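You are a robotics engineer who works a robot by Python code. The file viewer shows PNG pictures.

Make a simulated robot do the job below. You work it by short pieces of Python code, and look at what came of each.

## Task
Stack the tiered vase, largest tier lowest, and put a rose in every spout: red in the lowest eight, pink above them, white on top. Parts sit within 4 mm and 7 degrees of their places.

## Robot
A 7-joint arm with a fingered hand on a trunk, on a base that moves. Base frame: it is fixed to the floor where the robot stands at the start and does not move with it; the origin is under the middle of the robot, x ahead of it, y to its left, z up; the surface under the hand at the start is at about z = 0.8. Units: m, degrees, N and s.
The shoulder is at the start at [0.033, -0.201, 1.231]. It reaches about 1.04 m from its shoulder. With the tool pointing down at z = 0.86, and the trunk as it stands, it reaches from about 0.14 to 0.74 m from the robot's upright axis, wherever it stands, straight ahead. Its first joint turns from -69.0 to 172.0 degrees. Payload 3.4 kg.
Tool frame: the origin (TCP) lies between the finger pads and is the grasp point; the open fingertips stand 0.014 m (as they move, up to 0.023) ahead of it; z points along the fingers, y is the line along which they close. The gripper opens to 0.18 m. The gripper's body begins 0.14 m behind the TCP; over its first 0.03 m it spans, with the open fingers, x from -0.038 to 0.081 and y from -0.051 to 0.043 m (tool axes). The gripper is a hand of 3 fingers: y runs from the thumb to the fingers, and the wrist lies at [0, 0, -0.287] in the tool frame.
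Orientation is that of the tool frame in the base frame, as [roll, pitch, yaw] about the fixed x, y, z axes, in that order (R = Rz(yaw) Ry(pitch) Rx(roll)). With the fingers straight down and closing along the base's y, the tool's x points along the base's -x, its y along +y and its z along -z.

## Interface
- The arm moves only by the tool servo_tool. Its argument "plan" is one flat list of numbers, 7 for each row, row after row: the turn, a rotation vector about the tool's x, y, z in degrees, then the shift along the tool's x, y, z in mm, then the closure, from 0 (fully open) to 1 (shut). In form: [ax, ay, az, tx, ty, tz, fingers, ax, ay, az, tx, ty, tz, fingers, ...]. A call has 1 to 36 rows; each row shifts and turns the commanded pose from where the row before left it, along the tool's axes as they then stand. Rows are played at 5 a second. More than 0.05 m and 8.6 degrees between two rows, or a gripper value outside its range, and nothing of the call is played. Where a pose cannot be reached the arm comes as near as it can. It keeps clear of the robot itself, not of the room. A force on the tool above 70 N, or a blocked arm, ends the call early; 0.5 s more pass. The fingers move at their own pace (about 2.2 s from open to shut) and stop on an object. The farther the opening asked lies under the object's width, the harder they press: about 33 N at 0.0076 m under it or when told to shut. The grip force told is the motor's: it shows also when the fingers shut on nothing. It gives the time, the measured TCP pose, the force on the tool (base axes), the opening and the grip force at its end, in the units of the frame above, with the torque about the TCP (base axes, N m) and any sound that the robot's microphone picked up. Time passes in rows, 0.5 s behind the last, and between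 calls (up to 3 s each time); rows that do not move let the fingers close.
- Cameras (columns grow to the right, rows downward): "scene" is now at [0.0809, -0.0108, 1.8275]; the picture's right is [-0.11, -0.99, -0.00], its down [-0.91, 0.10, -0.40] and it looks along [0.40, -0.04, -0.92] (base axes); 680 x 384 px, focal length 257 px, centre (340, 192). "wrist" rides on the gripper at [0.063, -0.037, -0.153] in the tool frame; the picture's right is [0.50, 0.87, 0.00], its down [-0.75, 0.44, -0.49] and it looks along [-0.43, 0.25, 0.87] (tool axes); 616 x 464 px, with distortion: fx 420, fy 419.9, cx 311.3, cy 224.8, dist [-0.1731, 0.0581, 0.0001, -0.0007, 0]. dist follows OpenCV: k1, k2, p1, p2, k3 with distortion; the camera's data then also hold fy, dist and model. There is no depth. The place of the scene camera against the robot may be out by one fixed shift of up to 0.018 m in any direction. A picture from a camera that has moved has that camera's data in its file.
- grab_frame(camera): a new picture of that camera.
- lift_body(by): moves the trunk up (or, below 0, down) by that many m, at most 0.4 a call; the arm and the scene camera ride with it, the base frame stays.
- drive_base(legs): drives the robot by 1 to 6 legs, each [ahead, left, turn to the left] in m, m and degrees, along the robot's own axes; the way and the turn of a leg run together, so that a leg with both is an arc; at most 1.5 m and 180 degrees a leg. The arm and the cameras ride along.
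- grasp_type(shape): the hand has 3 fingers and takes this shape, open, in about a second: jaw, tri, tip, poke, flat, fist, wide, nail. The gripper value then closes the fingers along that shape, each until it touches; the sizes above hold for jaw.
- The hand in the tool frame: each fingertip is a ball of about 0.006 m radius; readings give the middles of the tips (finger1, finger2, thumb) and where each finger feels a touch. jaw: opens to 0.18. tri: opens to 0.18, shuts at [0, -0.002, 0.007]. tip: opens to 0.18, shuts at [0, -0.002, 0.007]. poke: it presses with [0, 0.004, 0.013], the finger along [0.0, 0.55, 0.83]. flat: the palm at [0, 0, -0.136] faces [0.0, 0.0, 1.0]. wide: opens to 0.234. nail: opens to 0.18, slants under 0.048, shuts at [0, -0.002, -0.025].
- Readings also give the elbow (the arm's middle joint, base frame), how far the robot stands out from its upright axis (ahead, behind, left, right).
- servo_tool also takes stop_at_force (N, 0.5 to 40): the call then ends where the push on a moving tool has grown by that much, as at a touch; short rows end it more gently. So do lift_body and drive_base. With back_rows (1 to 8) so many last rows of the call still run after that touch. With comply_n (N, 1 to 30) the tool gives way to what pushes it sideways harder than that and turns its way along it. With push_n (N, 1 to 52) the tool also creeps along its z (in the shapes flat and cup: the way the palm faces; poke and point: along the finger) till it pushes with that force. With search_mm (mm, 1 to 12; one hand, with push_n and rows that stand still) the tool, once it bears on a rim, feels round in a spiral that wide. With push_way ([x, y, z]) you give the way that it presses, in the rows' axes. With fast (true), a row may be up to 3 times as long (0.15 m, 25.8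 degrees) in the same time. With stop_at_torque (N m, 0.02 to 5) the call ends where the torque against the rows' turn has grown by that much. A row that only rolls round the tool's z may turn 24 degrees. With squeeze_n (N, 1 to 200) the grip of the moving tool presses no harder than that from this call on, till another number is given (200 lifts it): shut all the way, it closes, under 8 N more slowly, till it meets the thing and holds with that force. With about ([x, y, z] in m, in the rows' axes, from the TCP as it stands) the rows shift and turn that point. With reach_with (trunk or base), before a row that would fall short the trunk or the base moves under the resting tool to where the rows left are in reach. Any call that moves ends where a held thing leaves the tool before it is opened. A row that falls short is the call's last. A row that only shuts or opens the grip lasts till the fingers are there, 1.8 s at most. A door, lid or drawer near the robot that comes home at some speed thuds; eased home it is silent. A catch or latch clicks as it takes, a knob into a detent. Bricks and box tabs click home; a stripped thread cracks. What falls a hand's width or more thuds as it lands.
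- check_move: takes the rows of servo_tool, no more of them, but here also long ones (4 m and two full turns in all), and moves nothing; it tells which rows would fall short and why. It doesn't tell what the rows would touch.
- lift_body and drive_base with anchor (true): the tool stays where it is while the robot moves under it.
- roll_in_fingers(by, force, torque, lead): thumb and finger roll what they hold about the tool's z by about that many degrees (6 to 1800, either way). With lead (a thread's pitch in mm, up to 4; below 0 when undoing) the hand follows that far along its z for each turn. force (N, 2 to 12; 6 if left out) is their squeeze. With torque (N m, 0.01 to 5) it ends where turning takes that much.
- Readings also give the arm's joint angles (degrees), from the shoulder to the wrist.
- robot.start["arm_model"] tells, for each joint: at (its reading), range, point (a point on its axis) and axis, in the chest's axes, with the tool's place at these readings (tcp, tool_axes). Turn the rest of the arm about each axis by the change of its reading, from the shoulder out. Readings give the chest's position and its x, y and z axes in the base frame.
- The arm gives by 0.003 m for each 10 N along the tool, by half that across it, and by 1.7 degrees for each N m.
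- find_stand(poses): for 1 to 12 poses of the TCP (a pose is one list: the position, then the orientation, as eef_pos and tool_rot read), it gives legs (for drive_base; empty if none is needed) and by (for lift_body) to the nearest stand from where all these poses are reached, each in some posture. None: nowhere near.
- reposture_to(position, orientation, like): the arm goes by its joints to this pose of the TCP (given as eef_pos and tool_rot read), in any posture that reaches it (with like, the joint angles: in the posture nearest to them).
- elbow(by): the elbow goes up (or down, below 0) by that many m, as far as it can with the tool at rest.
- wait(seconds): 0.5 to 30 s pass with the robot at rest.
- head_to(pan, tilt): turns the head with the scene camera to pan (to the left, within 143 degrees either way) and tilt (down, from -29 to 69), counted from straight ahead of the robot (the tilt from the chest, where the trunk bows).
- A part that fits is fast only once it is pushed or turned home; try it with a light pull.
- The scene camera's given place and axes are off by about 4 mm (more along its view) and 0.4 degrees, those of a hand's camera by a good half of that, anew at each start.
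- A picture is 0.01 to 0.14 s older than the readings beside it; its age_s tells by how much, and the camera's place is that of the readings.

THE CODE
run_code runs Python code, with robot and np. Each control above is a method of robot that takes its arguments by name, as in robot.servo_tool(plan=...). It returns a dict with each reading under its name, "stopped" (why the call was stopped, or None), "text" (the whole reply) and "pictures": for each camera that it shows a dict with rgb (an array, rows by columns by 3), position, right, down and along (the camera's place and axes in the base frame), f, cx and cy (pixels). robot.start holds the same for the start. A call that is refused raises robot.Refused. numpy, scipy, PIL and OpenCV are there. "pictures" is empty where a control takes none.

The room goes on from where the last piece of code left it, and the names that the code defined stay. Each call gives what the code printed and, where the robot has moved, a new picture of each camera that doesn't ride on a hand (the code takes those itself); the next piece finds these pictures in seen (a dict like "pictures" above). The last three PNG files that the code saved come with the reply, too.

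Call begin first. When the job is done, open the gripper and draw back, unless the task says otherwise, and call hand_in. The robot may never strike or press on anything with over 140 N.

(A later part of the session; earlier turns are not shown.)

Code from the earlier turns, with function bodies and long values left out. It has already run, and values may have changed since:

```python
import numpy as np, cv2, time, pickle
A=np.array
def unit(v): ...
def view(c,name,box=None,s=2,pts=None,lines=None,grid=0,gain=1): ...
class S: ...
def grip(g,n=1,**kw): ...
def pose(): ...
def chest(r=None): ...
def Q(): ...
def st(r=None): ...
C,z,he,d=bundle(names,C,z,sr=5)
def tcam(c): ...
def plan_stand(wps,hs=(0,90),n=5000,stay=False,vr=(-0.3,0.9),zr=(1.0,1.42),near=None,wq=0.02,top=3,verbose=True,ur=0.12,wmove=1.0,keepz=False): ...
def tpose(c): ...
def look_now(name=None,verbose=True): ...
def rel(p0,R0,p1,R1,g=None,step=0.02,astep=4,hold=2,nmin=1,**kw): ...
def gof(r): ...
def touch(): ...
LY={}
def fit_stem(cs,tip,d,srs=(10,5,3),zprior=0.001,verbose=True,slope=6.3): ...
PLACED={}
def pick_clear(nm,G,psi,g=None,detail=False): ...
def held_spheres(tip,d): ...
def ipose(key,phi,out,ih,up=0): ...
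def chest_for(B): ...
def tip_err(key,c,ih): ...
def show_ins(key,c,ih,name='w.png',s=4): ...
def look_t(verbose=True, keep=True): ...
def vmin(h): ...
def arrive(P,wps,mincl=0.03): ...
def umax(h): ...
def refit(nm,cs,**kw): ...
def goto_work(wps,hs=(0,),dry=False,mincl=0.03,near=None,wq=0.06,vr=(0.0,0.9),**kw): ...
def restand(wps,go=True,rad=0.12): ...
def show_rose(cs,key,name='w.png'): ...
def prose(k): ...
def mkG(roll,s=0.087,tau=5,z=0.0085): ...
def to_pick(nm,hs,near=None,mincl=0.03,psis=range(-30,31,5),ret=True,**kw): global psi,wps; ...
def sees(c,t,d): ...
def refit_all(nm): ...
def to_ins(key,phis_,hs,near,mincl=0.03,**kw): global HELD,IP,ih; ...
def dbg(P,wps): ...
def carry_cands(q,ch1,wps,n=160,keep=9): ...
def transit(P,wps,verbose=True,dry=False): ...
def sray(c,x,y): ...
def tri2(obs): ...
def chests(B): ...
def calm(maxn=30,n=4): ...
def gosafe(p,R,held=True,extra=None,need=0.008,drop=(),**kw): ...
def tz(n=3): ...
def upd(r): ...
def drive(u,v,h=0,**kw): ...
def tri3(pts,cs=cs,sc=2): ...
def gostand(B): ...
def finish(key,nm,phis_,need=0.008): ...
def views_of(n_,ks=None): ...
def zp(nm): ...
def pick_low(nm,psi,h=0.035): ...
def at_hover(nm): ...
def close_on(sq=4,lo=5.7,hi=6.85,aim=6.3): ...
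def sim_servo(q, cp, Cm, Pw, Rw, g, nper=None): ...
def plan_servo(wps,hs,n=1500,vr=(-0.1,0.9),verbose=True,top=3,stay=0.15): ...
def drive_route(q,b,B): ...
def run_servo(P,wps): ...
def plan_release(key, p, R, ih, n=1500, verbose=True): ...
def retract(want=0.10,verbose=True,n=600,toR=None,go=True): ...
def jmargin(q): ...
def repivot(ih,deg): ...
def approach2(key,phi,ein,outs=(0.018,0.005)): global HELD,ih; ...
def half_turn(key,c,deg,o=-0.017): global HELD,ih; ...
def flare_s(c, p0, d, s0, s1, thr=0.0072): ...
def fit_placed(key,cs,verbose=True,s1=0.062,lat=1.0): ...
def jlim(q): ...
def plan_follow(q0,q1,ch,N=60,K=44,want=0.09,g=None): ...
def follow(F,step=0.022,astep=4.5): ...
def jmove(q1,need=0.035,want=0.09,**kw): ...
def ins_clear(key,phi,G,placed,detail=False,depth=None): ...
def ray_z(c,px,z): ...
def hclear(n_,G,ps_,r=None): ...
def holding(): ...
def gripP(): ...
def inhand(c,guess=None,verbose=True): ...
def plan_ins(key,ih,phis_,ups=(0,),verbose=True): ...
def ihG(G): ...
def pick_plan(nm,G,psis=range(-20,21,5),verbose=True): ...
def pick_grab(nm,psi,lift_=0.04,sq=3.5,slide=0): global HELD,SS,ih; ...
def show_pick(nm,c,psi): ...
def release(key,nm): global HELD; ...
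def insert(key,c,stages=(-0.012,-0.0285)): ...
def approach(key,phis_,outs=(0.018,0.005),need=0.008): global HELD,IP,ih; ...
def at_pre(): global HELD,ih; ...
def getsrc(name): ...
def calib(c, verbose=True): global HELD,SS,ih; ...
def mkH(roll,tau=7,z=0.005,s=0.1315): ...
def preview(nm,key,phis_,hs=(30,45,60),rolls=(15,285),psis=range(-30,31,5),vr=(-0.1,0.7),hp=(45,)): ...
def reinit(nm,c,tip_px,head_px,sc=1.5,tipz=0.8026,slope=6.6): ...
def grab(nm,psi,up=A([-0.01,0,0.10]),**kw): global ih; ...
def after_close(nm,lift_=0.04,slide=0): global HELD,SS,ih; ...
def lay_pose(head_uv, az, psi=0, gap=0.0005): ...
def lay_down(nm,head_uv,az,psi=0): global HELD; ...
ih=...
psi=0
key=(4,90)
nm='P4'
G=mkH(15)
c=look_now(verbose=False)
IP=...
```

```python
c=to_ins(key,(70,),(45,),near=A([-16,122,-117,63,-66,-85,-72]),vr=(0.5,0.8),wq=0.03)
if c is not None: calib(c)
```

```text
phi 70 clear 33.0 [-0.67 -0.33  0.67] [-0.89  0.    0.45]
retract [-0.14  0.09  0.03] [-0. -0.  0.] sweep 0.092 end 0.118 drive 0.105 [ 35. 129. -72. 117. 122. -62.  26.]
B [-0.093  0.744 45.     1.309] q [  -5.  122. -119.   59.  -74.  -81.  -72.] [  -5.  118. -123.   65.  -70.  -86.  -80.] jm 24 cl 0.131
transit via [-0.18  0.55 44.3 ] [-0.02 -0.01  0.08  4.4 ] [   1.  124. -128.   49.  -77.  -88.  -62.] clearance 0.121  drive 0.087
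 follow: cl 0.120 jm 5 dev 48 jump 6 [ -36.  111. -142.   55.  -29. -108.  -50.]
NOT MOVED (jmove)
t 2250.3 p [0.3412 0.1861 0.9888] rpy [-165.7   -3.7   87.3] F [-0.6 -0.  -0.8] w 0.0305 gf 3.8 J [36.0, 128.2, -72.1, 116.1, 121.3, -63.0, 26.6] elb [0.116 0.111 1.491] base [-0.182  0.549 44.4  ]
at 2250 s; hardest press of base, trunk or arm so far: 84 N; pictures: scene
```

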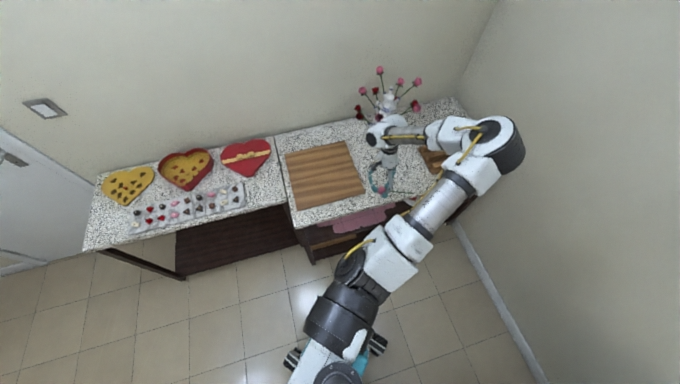

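```python
P=S.P; ch1=chest_for(P['B'])
for qm,off,yw in carry_cands(P['q'],ch1,IP['wps'],keep=6):
    F=plan_follow(Q(),qm,chest(),N=240); print(off.round(2),qm.round(0),'cl %.3f jm %.0f dev %.0f jump %.0f'%(F['cl'],F['jm'],F['dev'],F['jump']),F['tr'][-1].round(0))
for ph in (60,70,80,90):
  for h in (15,30):
    IP_=plan_ins(key,ih,(ph,),verbose=False); print(ph,h,end=' '); P_=plan_stand(IP_['wps'],hs=(h,),keepz=True,near=A([0,110,-95,63,-66,-85,-72]),top=1,wq=0.02,vr=(0.3,0.85))
```

```text
[-0.05 -0.01  0.03] [  -2.  127. -125.   64.  -76.  -86.  -73.] cl 0.119 jm 9 dev 35 jump 5 [ -37.  115. -130.   68.  -41. -106.  -62.]
[0.   0.   0.14] [  -6.  131. -123.   52.  -77.  -83.  -57.] cl 0.113 jm 13 dev 10 jump 6 [ -12.  128. -128.   53.  -67.  -88.  -55.]
[-0.    0.16  0.03] [ -12.  128. -106.   62.  -85.  -96.  -77.] cl 0.094 jm 4 dev 27 jump 6 [ -37.  124. -112.   64.  -58. -111.  -73.]
[-0.01  0.03  0.06] [  -9.  131. -116.   66.  -76.  -82.  -70.] cl 0.121 jm 17 dev 26 jump 6 [ -34.  123. -123.   68.  -50.  -98.  -62.]
[-0.01 -0.12  0.11] [  -5.  125. -129.   50.  -72.  -66.  -52.] cl 0.119 jm 16 dev 3 jump 9 [  -7.  124. -131.   50.  -68.  -68.  -51.]
[-0.04 -0.1   0.02] [ -10.  130. -119.   75.  -64.  -60.  -72.] cl 0.115 jm 18 dev 7 jump 4 [ -17.  128. -120.   75.  -58.  -64.  -69.]
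60 15 B [ 0.049  0.783 15.     1.309] q0 [116. 111. -86.  83. 116. -61.  -2.] q1 [120. 109. -94.  64. 124. -66. -21.] jm 33 cl 0.140 jump 4 sc 43.1
60 30 B [-0.074  0.773 30.     1.309] q0 [121. 112. -81.  67. 106. -68.  -5.] q1 [125. 105. -82.  39. 109. -75. -26.] jm 35 cl 0.140 jump 8 sc 44.6
70 15 B [-0.011  0.824 15.     1.309] q0 [  -4.  121.  -51.   56. -130.  -53.  -64.] q1 [   2.  119.  -61.   61. -125.  -55.  -74.] jm 26 cl 0.133 jump 12 sc 42.2
70 30 B [-0.028  0.835 30.     1.309] q0 [ -17.  119. -100.   47.  -79.  -81.  -68.] q1 [ -18.  116. -103.   53.  -74.  -86.  -76.] jm 28 cl 0.135 jump 6 sc 46.4
80 15 B [ 0.049  0.85  15.     1.309] q0 [  26.  122.  -67.   70. -133.  -42.  -74.] q1 [  33.  117.  -86.   72. -120.  -49.  -91.] jm 25 cl 0.131 jump 7 sc 40.9
80 30 B [-0.078  0.842 30.     1.309] q0 [-17. 120. -91.  51. -76. -70. -73.] q1 [-18. 113. -94.  57. -69. -76. -86.] jm 27 cl 0.135 jump 14 sc 45.5
90 15 B [ 0.049  0.85  15.     1.309] q0 [  44.  121.  -75.   79. -125.  -30.  -88.] q1 [  56.  119.  -97.   88. -107.  -37. -115.] jm 26 cl 0.133 jump 5 sc 41.0
90 30 B [-0.089  0.843 30.     1.309] q0 [  9. 121. -86.  60. -86. -52. -89.] q1 [   9.  116.  -93.   74.  -72.  -62. -109.] jm 26 cl 0.133 jump 10 sc 44.8
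at 2250 s; hardest press of base, trunk or arm so far: 84 N; pictures: none, as the robot has not moved
```

```python
s_=getsrc('jmove').replace('N=90','N=240'); exec(s_); open('lib2.py','a').write('\n'+s_)
ok=jmove(A([-10,130,-119,75,-64,-60,-72]),need=0.05); calm(); st(); print(holding())
if ok:
    r=arrive(P,IP['wps'],0.03); st()
    if r is not None:
        c=at_pre()
        if c is not None: calib(c)
```

```text
follow: cl 0.094 jm 18 dev 13 jump 6 [ -23.  126. -120.   76.  -55.  -68.  -67.]
t 2270.1 p [ 0.5259 -0.1833  1.2651] rpy [112.2 -32.4  59.4] F [-1.4  0.2  0.9] w 0.03 gf 3.6 J [-21.5, 127.2, -120.5, 76.4, -55.7, -67.0, -67.6] elb [0.247 0.234 1.511] base [-0.182  0.549 44.4  ] 
True
from here: jm 20 cl 0.128 jump 6 [ -18.  115. -122.   66.  -59.  -93.  -78.]
t 2280.7 p [0.6704 0.1207 1.2521] rpy [111.4 -33.1  90.6] F [ 0.1 -1.2  0.4] w 0.0299 gf 3.2 J [-16.7, 121.1, -119.2, 61.7, -64.3, -87.4, -70.8] elb [0.332 0.393 1.478] base [-0.087  0.741 44.3  ] 
 look_t [18, 5, 24, 52, 15] gran 33 d [ 0.6 -0.1 -1. ] [-0.   -0.02 -0.01] yaw [-0.1, 0.9, 3.6, 2.2, 0.2] res 0.22
inhand n 38 tip True [-125.7  -36.6   18.1] yaw 1.2 dtau -1.5 dx [-0.   0.2 -0.1] tip px [146.3 325.4]
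0.0299 4.0 {'touch': [[0.0142, 0.0103, 0.0072], [-0.0161, 0.0086, 0.0075], [0.0, -0.0156, 0.0068]]}
inhand n 39 tip True [-124.2  -36.6   16.8] yaw 1.4 dtau -2.0 dx [-0.   0.1 -0. ] tip px [146.4 325.2]
calib s 0.1316 -> 0.1300
at 2282 s; hardest press of base, trunk or arm so far: 84 N; pictures: scene, w.png
```

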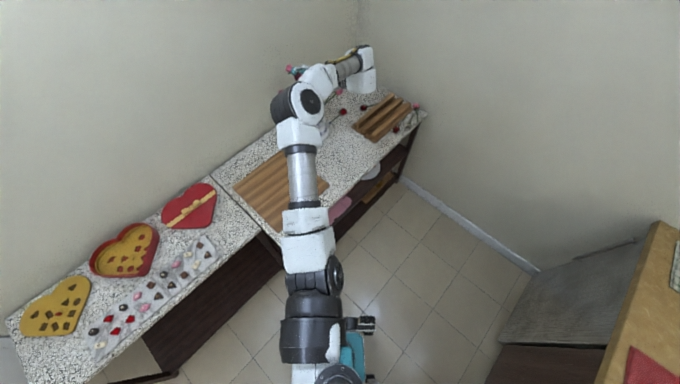

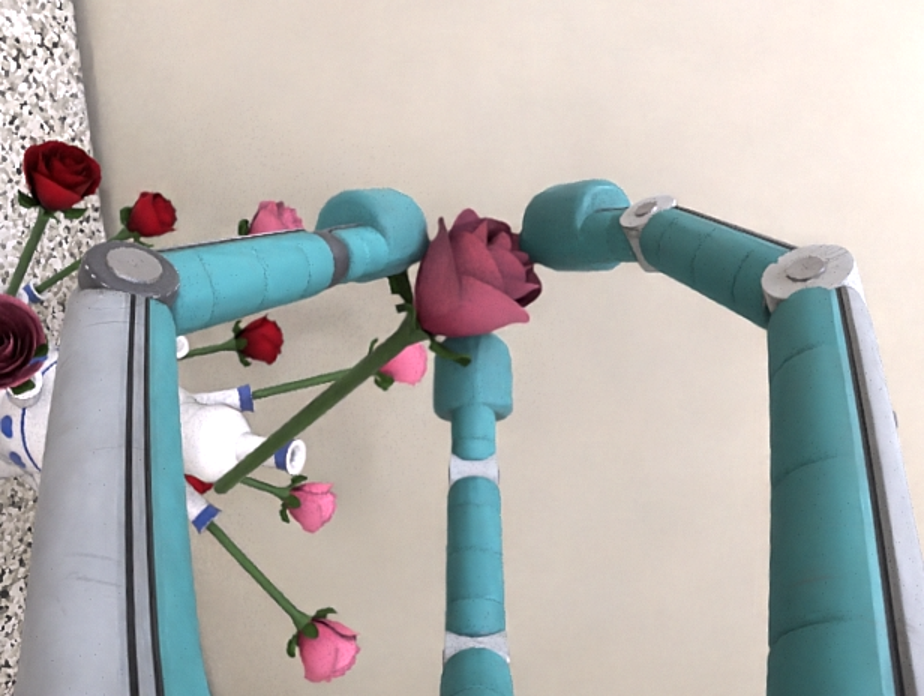

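```python
SS=0.132; ih=inhand(c,ih); HELD=held_spheres(*ih)
c=approach(key,(70,),outs=(0.018,0.005)); print(touch()); st()
if c is not None: view(c,'w1.png',s=1.5,gain=1.3); print('flare',flare_s(tcam(c),*ih,0.085,0.125))
```

```text
inhand n 39 tip True [-126.1  -36.6   18.5] yaw 1.1 dtau -1.4 dx [-0.   0.1 -0. ] tip px [146.4 325.3]
[(70, 34, '(3, 135)')]
phi 70 clear 34.2 (3, 135) in (array([-0.6667, -0.3333,  0.6667]), 0.02219700676202774, 'vase', 0.09087665108316453) out (array([-0.8944,  0.    ,  0.4472]), 0.02244040359764213, 'own', 0.10723550247056214)
from here: jm 21 cl 0.133 jump 5 [ -18.  115. -121.   66.  -60.  -94.  -79.]
 look_t [9, 5, 6, 60, 21] gran 48 d [ 0.5  0.5 -0.3] [-0.01  0.01  0.02] yaw [0.4, 0.9, 3.6, 2.2, 0.2] res 0.3
inhand n 39 tip True [-125.7  -38.2   18.2] yaw 2.0 dtau -1.5 dx [-0.   0.5 -0.2] tip px [143.9 324.1]
 look_t [5, 4, 7, 35, 22] gran 42 d [ 0.1  0.1 -0.3] [ 0.01 -0.01  0.01] yaw [0.4, 0.9, 3.6, 2.2, 0.2] res 0.16
inhand n 34 tip True [-125.6  -38.3   18. ] yaw 2.0 dtau -1.5 dx [-0.   0.5 -0.2] tip px [143.6 324.2]
out 18.3 [-1.4 -0.1  0.1] ang 0.3 w 0.0299 3.5
 look_t [3, 4, 5, 55, 22] gran 39 d [ 0.1  0.5 -0.4] [-0.02 -0.05  0.01] yaw [0.9, 0.9, 3.6, 2.3, 0.2] res 0.47
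inhand n 32 tip True [-126.9  -34.4   16.7] yaw 0.3 dtau -2.1 dx [ 0.   0.5 -0.2] tip px [148.6 330. ]
out 5.4 [-0.  -4.   3.4] ang 2.0 w 0.0306 3.3
{'touch': [[0.015, 0.0099, 0.0062], [-0.0149, 0.0103, 0.0076], [0.0001, -0.0165, 0.0081]]}
t 2288.4 p [0.7428 0.1506 1.1674] rpy [110.2 -32.   93. ] F [-0.4  0.5 -0.5] w 0.0306 gf 3.3 J [-22.0, 113.8, -103.7, 54.0, -65.1, -77.5, -76.0] elb [0.348 0.382 1.429] base [-0.087  0.741 44.4  ] 
flare None
at 2288 s; hardest press of base, trunk or arm so far: 84 N; pictures: scene, w.png, w1.png
```

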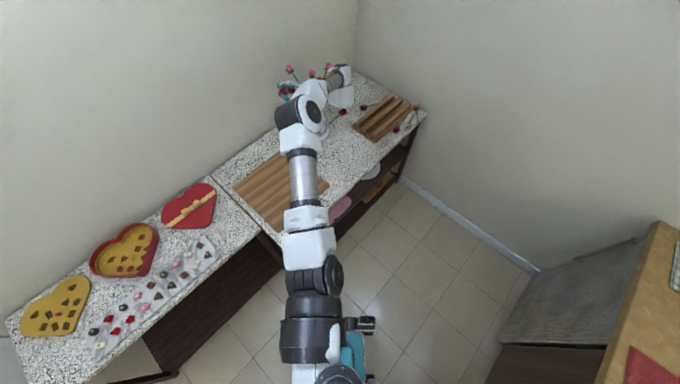

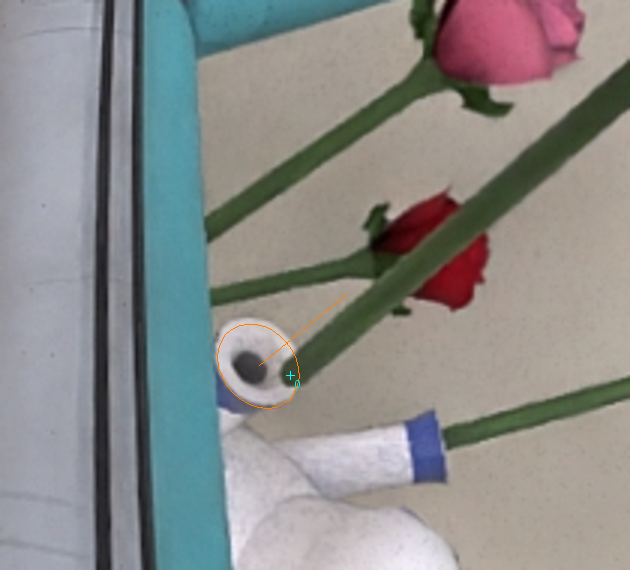

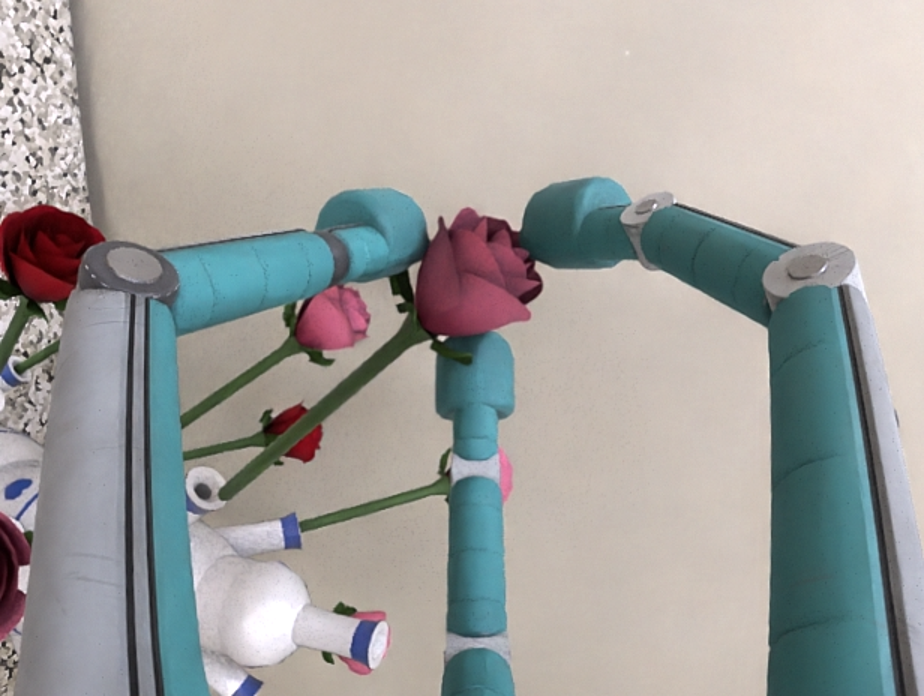

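```python
L_=[]
for i in range(5):
    upd(robot.wait(seconds=0.6)); c=look_t(False); i2=inhand(c,ih); e=tip_err(key,c,i2); L_.append(i2); print((e[1]*1000).round(1),round(e[0]*1000,1),S.r['gripper_width'])
show_ins(key,c,i2,s=3)
```

```text
inhand n 38 tip True [-126.3  -36.4   17.3] yaw 1.1 dtau -1.9 dx [-0.   0.2 -0.1] tip px [146.  327.1]
[-0.5 -2.5  2.1] 4.9 0.0306
inhand n 38 tip True [-126.3  -36.3   17.5] yaw 1.0 dtau -1.8 dx [-0.   0.2 -0.1] tip px [146.2 326.9]
[-0.2 -2.2  1.9] 5.5 0.0306
inhand n 37 tip True [-126.3  -36.3   17.5] yaw 1.0 dtau -1.8 dx [-0.   0.3 -0.1] tip px [146.2 326.8]
[-0.1 -2.2  1.9] 5.5 0.0306
inhand n 38 tip True [-126.3  -36.3   17.5] yaw 1.0 dtau -1.8 dx [-0.   0.3 -0.1] tip px [146.2 327. ]
[-0.2 -2.4  2. ] 5.2 0.0306
inhand n 36 tip True [-125.4  -39.5   16.2] yaw 2.5 dtau -2.3 dx [-0.   0.4 -0.1] tip px [140.7 325.4]
[-2.4 -0.3  0.2] 5.3 0.0305
at 2291 s; hardest press of base, trunk or arm so far: 84 N; pictures: scene, w.png
```

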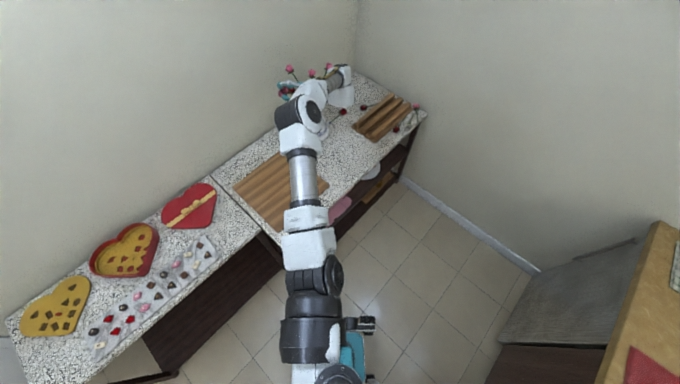

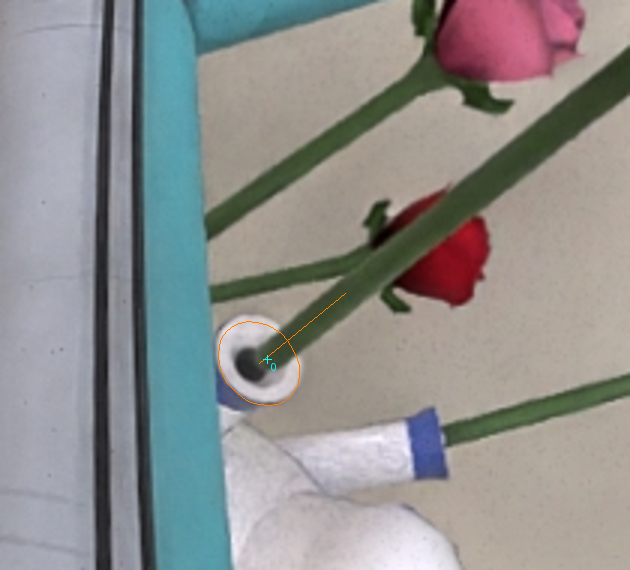

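```python
tm=0.65*L_[1][0]+0.35*L_[4][0]; ih=(tm,unit(S.Pc-tm)); HELD=held_spheres(*ih)
rel(*tpose(c),*ipose(key,70,0.003,ih),step=0.002,stop_at_force=2); c=look_t(False); i2=inhand(c,ih); e=tip_err(key,c,i2); print(round(e[0]*1000,1),(e[1]*1000).round(1)); show_ins(key,c,i2,'w0.png',s=3)
if np.linalg.norm(e[1])<0.003:
    ok=insert(key,c); c=S.c; view(c,'w1.png',s=1.5,gain=1.3); print('seated',ok)
```

```text
inhand n 36 tip True [-125.3  -39.6   17.2] yaw 2.6 dtau -1.9 dx [-0.   0.5 -0.2] tip px [141.1 323.9]
2.6 [ 0.6  1.3 -1.1]
out -12.2 [ 0.1 -0.2  0.2] F ax -0.16 lat 0.17 0.0304
out -29.1 [-0.6  1.  -0.9] F ax 0.14 lat 0.52 0.0304
out -30.6 [ 1.   0.2 -0.1] F ax -0.05 lat 0.25
out -31.7 [ 0.7  0.3 -0.2] F ax 0.04 lat 0.28
seated True
at 2303 s; hardest press of base, trunk or arm so far: 84 N; pictures: scene, w0.png, w1.png
```

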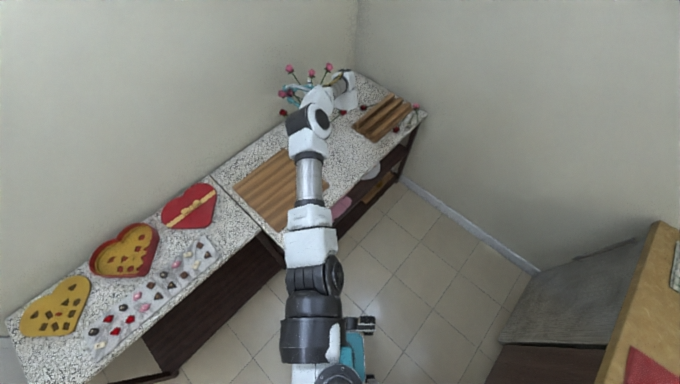

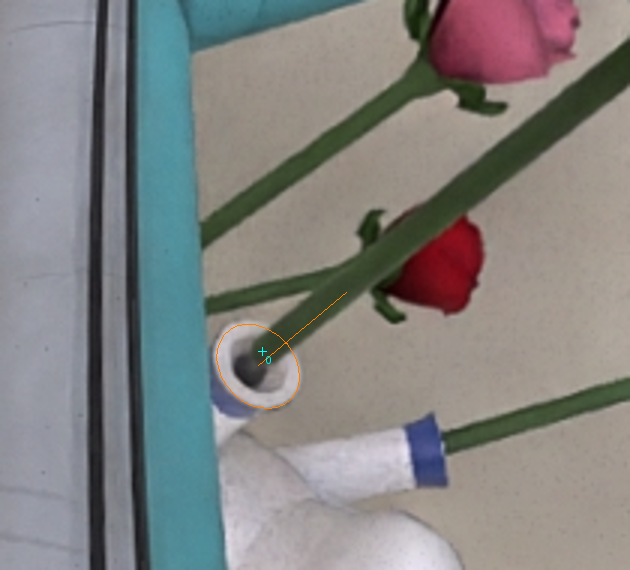

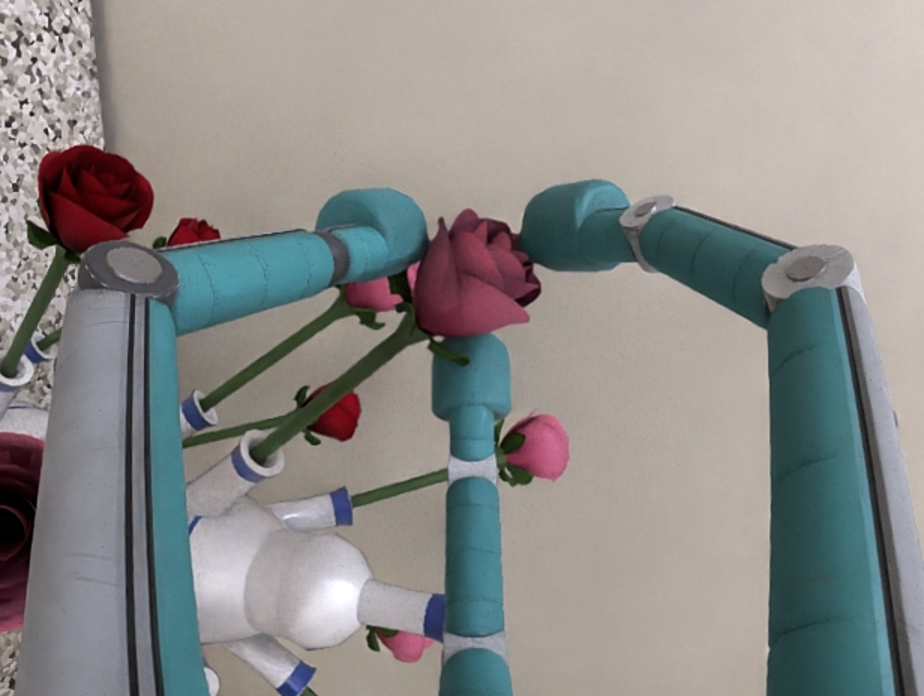

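```python
c=release(key,nm); st(); show_rose(S.c,key,'w2.png'); print(len(PLACED))
key=(5,0); nm='W'
for roll in (15,285):
    G=mkH(roll)
    for ps_ in (-10,-5,0,5): print(roll,ps_,{k:round(v*1000,1) for k,v in pick_clear(nm,G,ps_,detail=True).items() if v<0.02})
    IP=plan_ins(key,ihG(G),range(-180,180,20))
preview(nm,None,None,hp=(45,),vr=(-0.1,0.8))
```

```text
back (0.03130527517923936, (3, 135))
(4, 90) n [23] off [0.  1.1] side -0.0 sag 2.4 flare [np.float64(61.5)]
leave (array([-0.8165, -0.4082,  0.4082]), 0.022600405267681204, (4, 90), 0.09342462522166392)
 look_t [4, 20, 8, 77, 21] gran 83 d [ 0.4 -0.  -0.5] [-0.01  0.04  0.01] yaw [0.4, -0.0, 3.0, 1.6, 0.3] res 0.21
(4, 90) n [23, 0] off [0.  1.1] side -0.0 sag 2.4 flare [np.float64(61.5)]
t 2309.7 p [0.6343 0.079  1.1897] rpy [110.  -33.   93.3] F [0.9 0.1 0.8] w 0.0476 gf 0.1 J [-13.7, 108.4, -131.7, 54.0, -53.2, -95.1, -72.2] elb [0.329 0.348 1.409] base [-0.087  0.741 44.3  ] 
13
15 -10 {'table': 16.4, 'R8': 18.1, 'head': 5.2}
15 -5 {'table': 17.4, 'R8': 17.3, 'head': 5.2}
15 0 {'table': 16.7, 'R8': 15.2, 'head': 5.2}
15 5 {'table': 15.1, 'R8': 12.9, 'head': 5.2}
[(-180, -177, 'back'), (-160, -158, 'back'), (-140, -102, 'back'), (-120, -17, 'back'), (-100, 39, 'vase'), (-80, 39, 'vase'), (-60, 37, '(4, 270)'), (-40, 39, 'vase'), (-20, 39, 'vase'), (0, 39, 'vase'), (20, 39, 'vase'), (40, 39, 'vase'), (60, 39, 'vase'), (80, 39, 'vase'), (100, 39, 'vase'), (120, -17, 'back'), (140, -102, 'back'), (160, -158, 'back')]
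phi -100 clear 39.4 vase in (array([-0.6667, -0.6667,  0.3333]), 0.022347406044602395, 'vase', 0.094063184977033) out (array([ 0.    , -0.8944,  0.4472]), 0.02039395371150037, 'own', 0.07701802135911445)
285 -10 {'table': 13.3, 'R8': 13.0, 'head': 5.2}
285 -5 {'table': 15.1, 'R8': 11.9, 'head': 5.2}
285 0 {'table': 16.7, 'R8': 9.1, 'head': 5.2}
285 5 {'table': 14.4, 'rack': 19.1, 'R8': 6.2, 'head': 5.2}
[(-180, -177, 'back'), (-160, -158, 'back'), (-140, -102, 'back'), (-120, -17, 'back'), (-100, 39, 'vase'), (-80, 39, 'vase'), (-60, 39, 'vase'), (-40, 39, 'vase'), (-20, 39, 'vase'), (0, 39, 'vase'), (20, 39, 'vase'), (40, 39, 'vase'), (60, 37, '(4, 90)'), (80, 39, 'vase'), (100, 39, 'vase'), (120, -17, 'back'), (140, -102, 'back'), (160, -158, 'back')]
phi -100 clear 39.4 vase in (array([-0.6667, -0.6667,  0.3333]), 0.022347406044602395, 'vase', 0.094063184977033) out (array([ 0.    , -0.8944,  0.4472]), 0.021838391317268387, 'own', 0.07701802135911445)
W roll 15 psi 0 clear 13.7 table hover sweep (0.039885557796025366, 'R8')
B [-0.065  0.364 45.     1.309] q0 [ -18.  104. -114.   56. -131.  -62. -117.] q1 [ -17.   92. -110.   48. -132.  -55. -114.] jm 32 cl 0.142 jump 3 sc 48.8
W roll 285 psi -5 clear 11.9 R8 hover sweep (0.04288980836267668, 'R8')
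B [-0.086  0.371 45.     1.309] q0 [ -34.   98. -113.   50. -112.  -71.  -31.] q1 [ -30.   88. -103.   41. -122.  -61.  -25.] jm 32 cl 0.130 jump 3 sc 49.3
at 2310 s; hardest press of base, trunk or arm so far: 84 N; pictures: scene, w2.png
```

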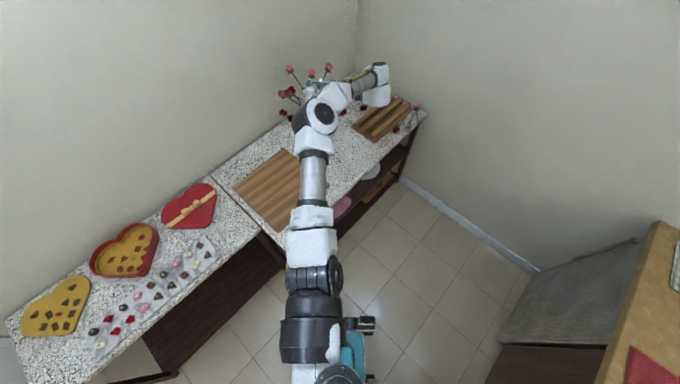

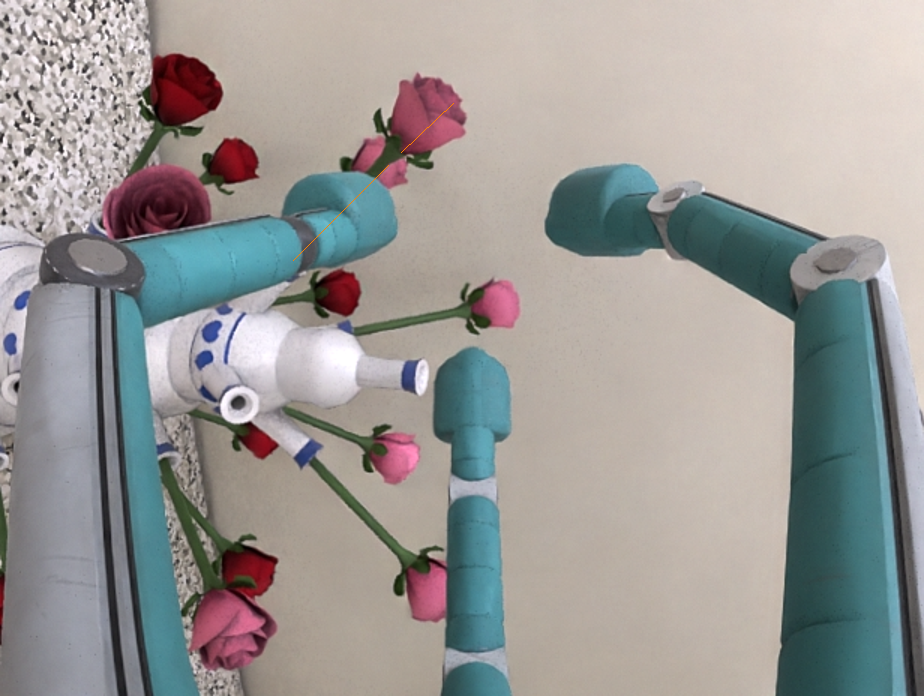

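```python
for ph in (-80,-60,-40,-20,0):
    IP_=plan_ins(key,ihG(mkH(285)),(ph,),verbose=False); print(ph,end=' '); P_=plan_stand(IP_['wps'],hs=(45,),keepz=True,near=A([-34,98,-113,50,-112,-71,-31]),top=1,wq=0.01,vr=(-0.1,0.8))
G=mkH(285)
retract()
c=to_pick(nm,(45,),near=A([-34,98,-113,50,-112,-71,-31]),wq=0.03,vr=(0.2,0.6),psis=(-5,),ret=False); st()
if c is not None: print('flare',flare_s(c,*LY[nm],0.09,0.12))
```

```text
-80 B [-0.066  0.114 45.     1.309] q0 [  92.  113.  -94.   73.   -7.   74. -105.] q1 [  90.  108. -108.   61.    4.   82. -120.] jm 33 cl 0.104 jump 4 sc 47.0
-60 B [-0.077  0.343 45.     1.309] q0 [  86.  120.  -95.   53.    1.   83. -110.] q1 [  92.  120. -111.   49.    6.   85. -120.] jm 27 cl 0.135 jump 4 sc 42.4
-40 B [-0.102  0.478 45.     1.309] q0 [  40.  118. -100.   30. -127.  -87.   71.] q1 [  52.  113. -118.   28. -123.  -90.   64.] jm 25 cl 0.136 jump 5 sc 43.5
-20 B [-0.099  0.541 45.     1.309] q0 [  17.  125. -116.   50.  -88.  -80.   59.] q1 [  18.  123. -121.   63.  -84.  -84.   45.] jm 22 cl 0.129 jump 4 sc 41.8
0 B [-0.071  0.608 45.     1.309] q0 [ -12.  124. -125.   68.  -53.  -83.   58.] q1 [ -17.  126. -117.   91.  -51.  -92.   40.] jm 19 cl 0.128 jump 5 sc 38.6
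retract [-0.01  0.01  0.05] [ 15. -13. -21.] sweep 0.074 end 0.117 drive 0.131 [ -12.  123. -117.   84.  -46.  -86.  -77.]
W roll 285 psi -5 clear 11.9 R8 hover sweep (0.04288980836267668, 'R8')
B [-0.073  0.376 45.     1.309] q [ -34.   97. -115.   50. -110.  -72.  -32.] [ -29.   88. -107.   41. -119.  -62.  -27.] jm 32 cl 0.130
transit via [-0.07  0.38 44.3 ] [-0.02  0.02  0.07  0.  ] [ -35.  104. -121.   61. -107.  -78.  -39.] clearance 0.131  drive 0.115
 follow: cl 0.095 jm 24 dev 0 jump 2 [ -35.  104. -121.   61. -107.  -78.  -39.]
from here: jm 27 cl 0.130 jump 4 [ -30.   88. -106.   42. -118.  -62.  -28.]
t 2333.6 p [ 0.3714 -0.3641  0.9318] rpy [178.5  -5.   35.3] F [-0.5 -1.1 -0.1] w 0.0476 gf 0.0 J [-34.2, 98.8, -112.7, 52.6, -110.8, -71.0, -33.8] elb [ 0.354 -0.027  1.341] base [-0.075  0.373 44.2  ] 
loc n 13 d [-0.6  0.7  0.3] [0.01 0.02 0.15] res px 0.15
stem n [44] tips [True] tip [ 427.6 -481.4  803.7] az 111.2 slope 6.8 res 0.07 dia 4.5
W shift 1.2 mm, 0.3 deg
loc n 15 d [-0.6  0.5 -0.6] [0.02 0.02 0.22] res px 0.14
stem n [44] tips [True] tip [ 427.9 -482.4  803.7] az 111.2 slope 6.8 res 0.14 dia 4.6
W shift 1.0 mm, 0.1 deg
{'R8': 12.7, 'head': 5.2}
t 2338.3 p [ 0.3768 -0.3611  0.86  ] rpy [178.5  -4.7  35.8] F [ 0.6 -0.6  0. ] w 0.0457 gf 0.1 J [-31.7, 93.8, -105.4, 48.5, -117.6, -62.9, -31.1] elb [ 0.348 -0.04   1.312] base [-0.075  0.373 44.2  ] 
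flare 0.10550000000000001
at 2338 s; hardest press of base, trunk or arm so far: 84 N; pictures: scene, w.png
```

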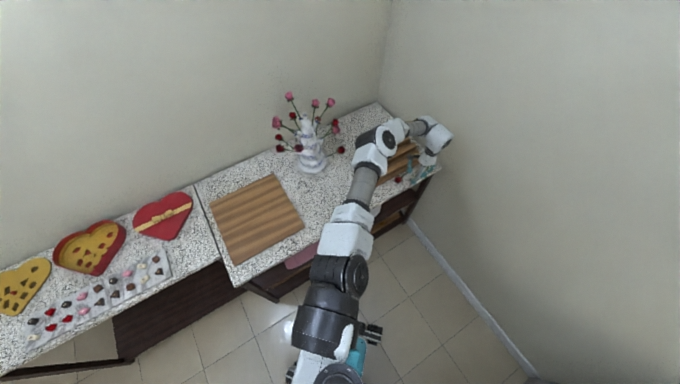

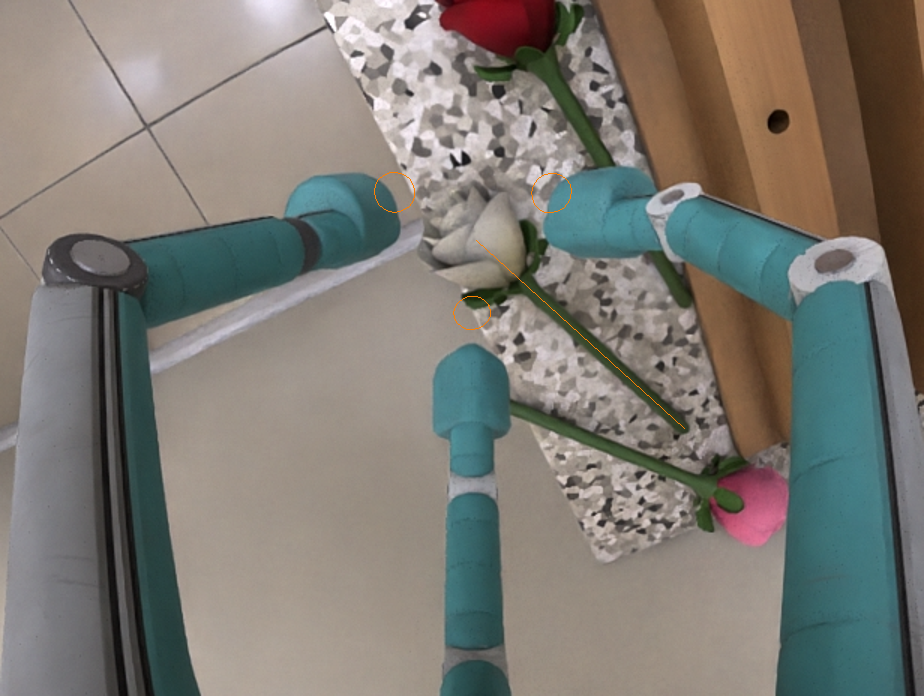

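```python
C['p8a']=C['h']; C['p8b']=C['l']; G['s']=0.132
grab(nm,psi,up=A([-0.01,0.03,0.10])); C['p8c']=S.pk; C['p8d']=look_now(verbose=False)
```

```text
at head [ 1.7 -0.9 -1.5] [0.09 0.14 0.3 ]
at head [0.3 0.8 1.1] [-0.08 -0.09 -0.17]
at head [-0.1 -0.1  0.3] [-0.08 -0.11 -0.22]
 grasp z 6.97 contacts 3.0 w 0.0322 gf 3.8 {'touch': [[0.0161, 0.0104, 0.0082], [-0.0157, 0.009, 0.0057], [-0.0004, -0.0164, 0.0064]]} [[20.1, 12.3, 6.7], [-19.2, 11.0, 6.6], [0.2, -21.4, 7.0]]
stem n [44] tips [True] tip [ 429.  -482.   803.7] az 111.1 slope 6.8 res 0.11 dia 4.6
s 0.1323 centre [1.2 0.2 5.6]
inhand n 10 tip False [  7.5  91.6 -90. ] yaw -12.0 dtau -53.2 dx [-0.1  2.2  0.5] tip px None
w 0.032 {'touch': [[0.0156, 0.0103, 0.0076], [-0.0161, 0.009, 0.0059], [-0.0015, -0.0166, 0.0074]]}
picked True
stem not seen in hand 7
t 2351.1 p [ 0.3699 -0.3289  0.965 ] rpy [178.4  -4.8  35.4] F [ 0.3  0.1 -0.2] w 0.032 gf 3.2 J [-34.4, 107.1, -109.9, 64.1, -113.8, -68.9, -37.2] elb [0.376 0.    1.384] base [-0.075  0.373 44.2  ]
at 2351 s; hardest press of base, trunk or arm so far: 84 N; pictures: scene, w.png
```

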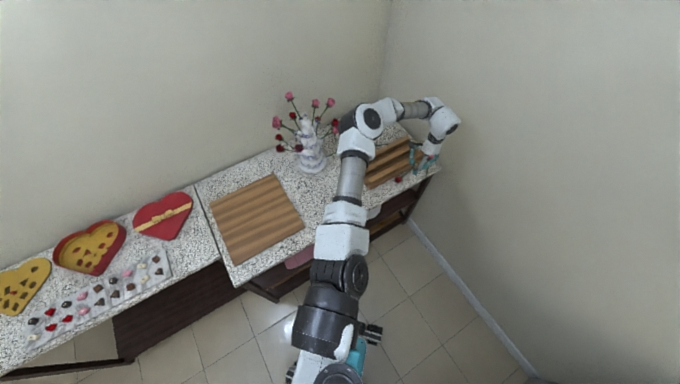

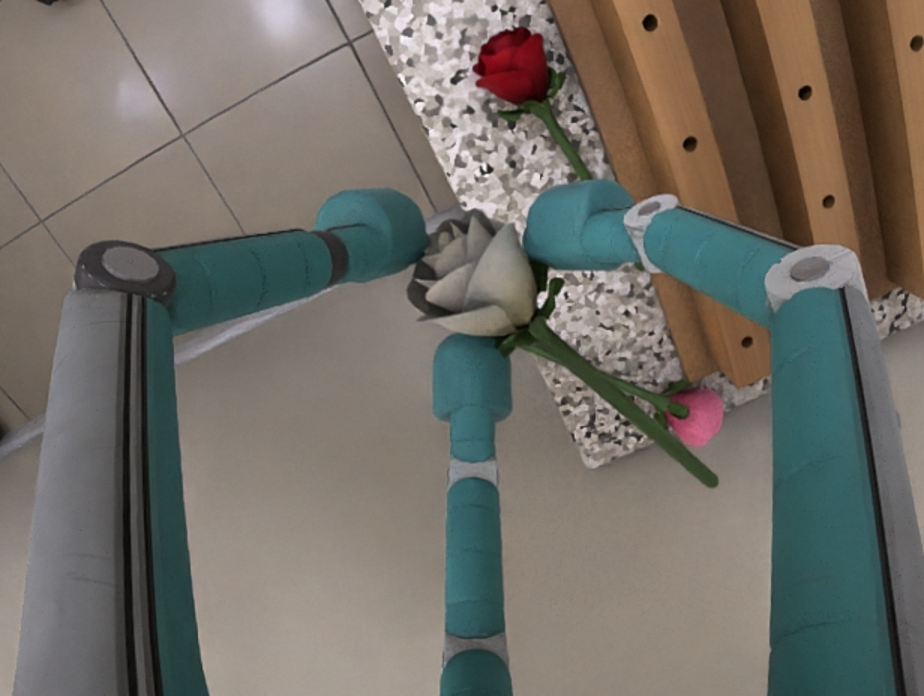

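```python
SS=0.1325; S.Pc=A([0.0003,0.0002,0.0052]); t_=A([-0.0345,0.1265,0.023]); ih=(t_,unit(S.Pc-t_)); HELD=held_spheres(*ih)
p,R=pose(); r=gosafe(p+A([-0.06,0.06,0.03]),R,need=0.01); calm(n=3); c=look_now(verbose=False); C['p8e']=c; i2=inhand(c,ih); view(c,'w.png',s=1.5,gain=1.3)
if i2 is not None and S.tipseen: ih=i2; calib(c)
print(tz(4))
```

```text
goto error [-0.0041 -0.0004  0.0011] 0.4653545648843292
inhand n 41 tip True [-33.  127.4  21.9] yaw 0.0 dtau 0.1 dx [0.  0.8 0.2] tip px [475.7 321.1]
inhand n 41 tip True [-33.5 128.2  22.8] yaw 0.1 dtau 0.4 dx [0.  0.8 0.2] tip px [475.8 321.1]
calib s 0.1325 -> 0.1335
(np.float64(6.883333333333334), np.float64(3.0))
at 2356 s; hardest press of base, trunk or arm so far: 84 N; pictures: scene, w.png
```

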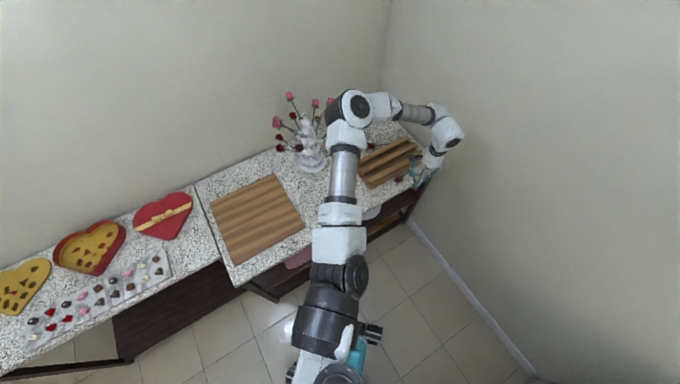

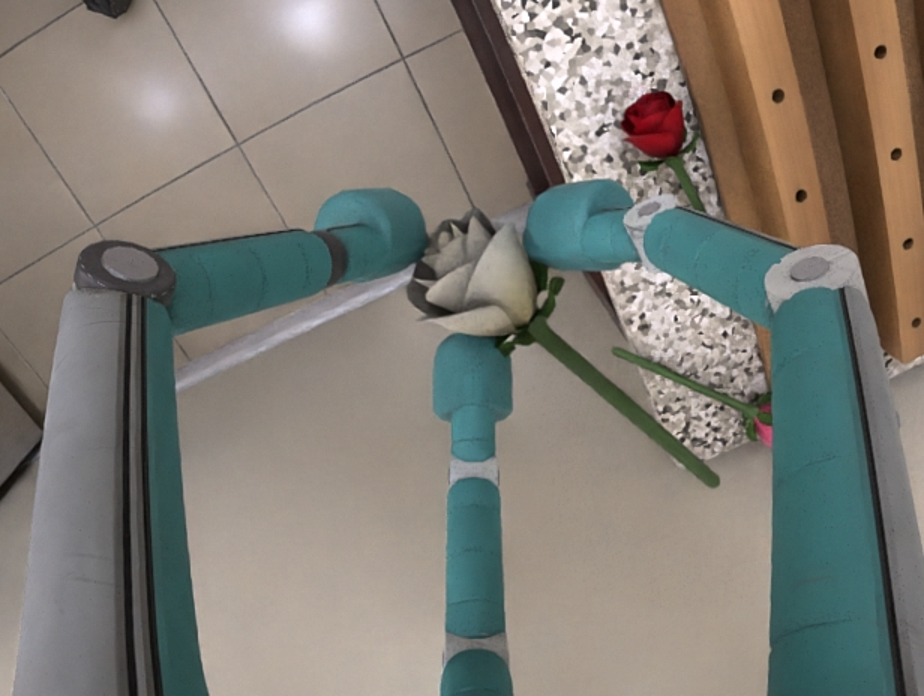

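```python
c=to_ins(key,(-25,),(45,),near=A([10,122,-112,48,-90,-84,60]),vr=(0.3,0.75),wq=0.02)
if c is not None: calib(c)
```

```text
phi -25 clear 39.4 [-0.67 -0.67  0.33] [-0.89 -0.45  0.  ]
B [-0.094  0.524 45.     1.307] q [  13.  123. -119.   48.  -84.  -87.   60.] [  13.  120. -123.   60.  -81.  -91.   47.] jm 24 cl 0.130
transit via [-0.07  0.37 44.2 ] [-0.06 -0.    0.01  0.  ] [  15.  128. -123.   56.  -86.  -92.   56.] clearance 0.124  drive 0.114
 follow: cl 0.125 jm 20 dev 3 jump 4 [  13.  127. -125.   56.  -83.  -93.   57.]
from here: jm 19 cl 0.125 jump 5 [  10.  120. -123.   61.  -79.  -93.   46.]
t 2376.9 p [ 0.6759 -0.0645  1.3185] rpy [-97.9 -15.1 -62.8] F [-0.1  1.   0.3] w 0.0319 gf 3.4 J [9.2, 123.5, -116.9, 50.0, -82.7, -87.8, 58.9] elb [0.268 0.124 1.489] base [-0.089  0.522 43.9  ] 
 look_t [13, 3, 28, 91, 4] gran 19 d [-0.2  0.3 -0.8] [-0.05 -0.02  0.  ] yaw [0.3, -0.0, 5.1, 1.8, 0.3] res 0.22
inhand n 41 tip True [-33.5 128.2  22.8] yaw 0.1 dtau 0.5 dx [0.  0.8 0.2] tip px [475.7 321.1]
0.0319 3.5 {'touch': [[0.0148, 0.0102, 0.0078], [-0.0164, 0.0089, 0.0062], [-0.0006, -0.0173, 0.0073]]}
inhand n 41 tip True [-33.3 127.8  22.5] yaw 0.1 dtau 0.3 dx [0.  0.8 0.2] tip px [475.6 321. ]
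calib s 0.1335 -> 0.1330
at 2378 s; hardest press of base, trunk or arm so far: 84 N; pictures: scene, w.png
```

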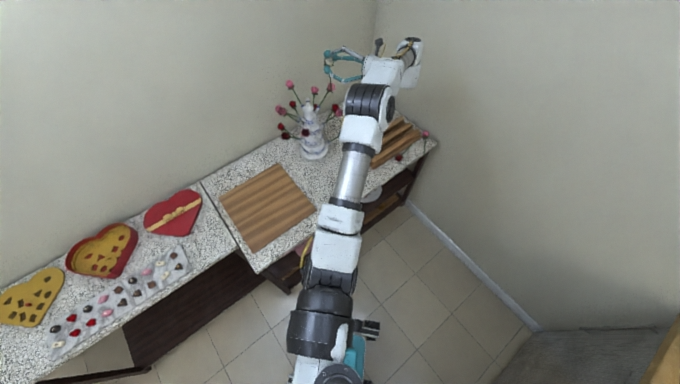

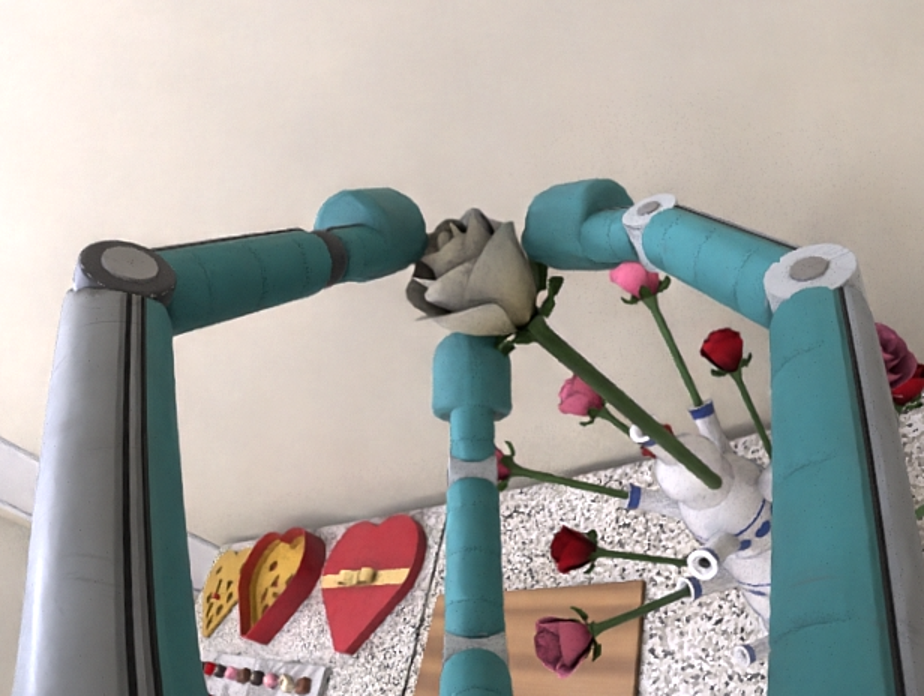

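```python
c=approach(key,(-25,),outs=(0.018,0.005)); print(touch()); st()
if c is not None: view(c,'w1.png',s=1.5,gain=1.3); print('flare',flare_s(tcam(c),*ih,0.085,0.125))
```

```text
[(-25, 39, 'vase')]
phi -25 clear 39.4 vase in (array([-0.6667, -0.6667,  0.3333]), 0.02234754201769829, 'vase', 0.09472379147078014) out (array([-0.8944, -0.4472,  0.    ]), 0.023585264795592652, 'own', 0.1336253907830046)
from here: jm 23 cl 0.130 jump 5 [   9.  121. -120.   62.  -79.  -92.   46.]
 look_t [0, 20, 12, 35, 11] gran 18 d [-0.6  0.4 -0.4] [-0.07 -0.03  0.03] yaw [0.3, 1.4, 4.6, 1.7, 0.3] res 0.13
inhand n 41 tip True [-32.9 128.   21.7] yaw -0.1 dtau 0.0 dx [0.  0.7 0.2] tip px [476.7 321.5]
 look_t [0, 0, 8, 23, 5] gran 28 d [-0.3  0.3  0.3] [-0.   -0.    0.02] yaw [0.3, 1.4, 4.6, 1.5, 0.3] res 0.14
inhand n 38 tip True [-33.1 127.9  21.9] yaw 0.0 dtau 0.1 dx [0.  0.9 0.3] tip px [476.2 321.5]
out 17.7 [-0.4 -0.5  0. ] ang 0.2 w 0.0319 3.4
 look_t [0, 11, 9, 28, 8] gran 29 d [0.2 0.7 0.1] [-0.02 -0.02  0.01] yaw [0.3, 1.3, 4.6, 1.8, 0.3] res 0.2
inhand n 37 tip True [-32.9 128.   21.1] yaw -0.1 dtau -0.2 dx [0.  0.8 0.3] tip px [477.2 322.3]
out 5.0 [-0.9 -0.1  0. ] ang 0.4 w 0.0319 3.9
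{'touch': [[0.0153, 0.0095, 0.0088], [-0.0159, 0.0089, 0.0063], [-0.0006, -0.0164, 0.0067]]}
t 2384.6 p [0.7484 0.007  1.2688] rpy [-97.4 -14.9 -62.9] F [ 0.1 -0.4 -0.5] w 0.0319 gf 3.9 J [-0.7, 122.1, -99.6, 56.3, -82.4, -78.4, 52.0] elb [0.304 0.146 1.485] base [-0.089  0.522 43.9  ] 
flare 0.10700000000000003
at 2385 s; hardest press of base, trunk or arm so far: 84 N; pictures: scene, w.png, w1.png
```

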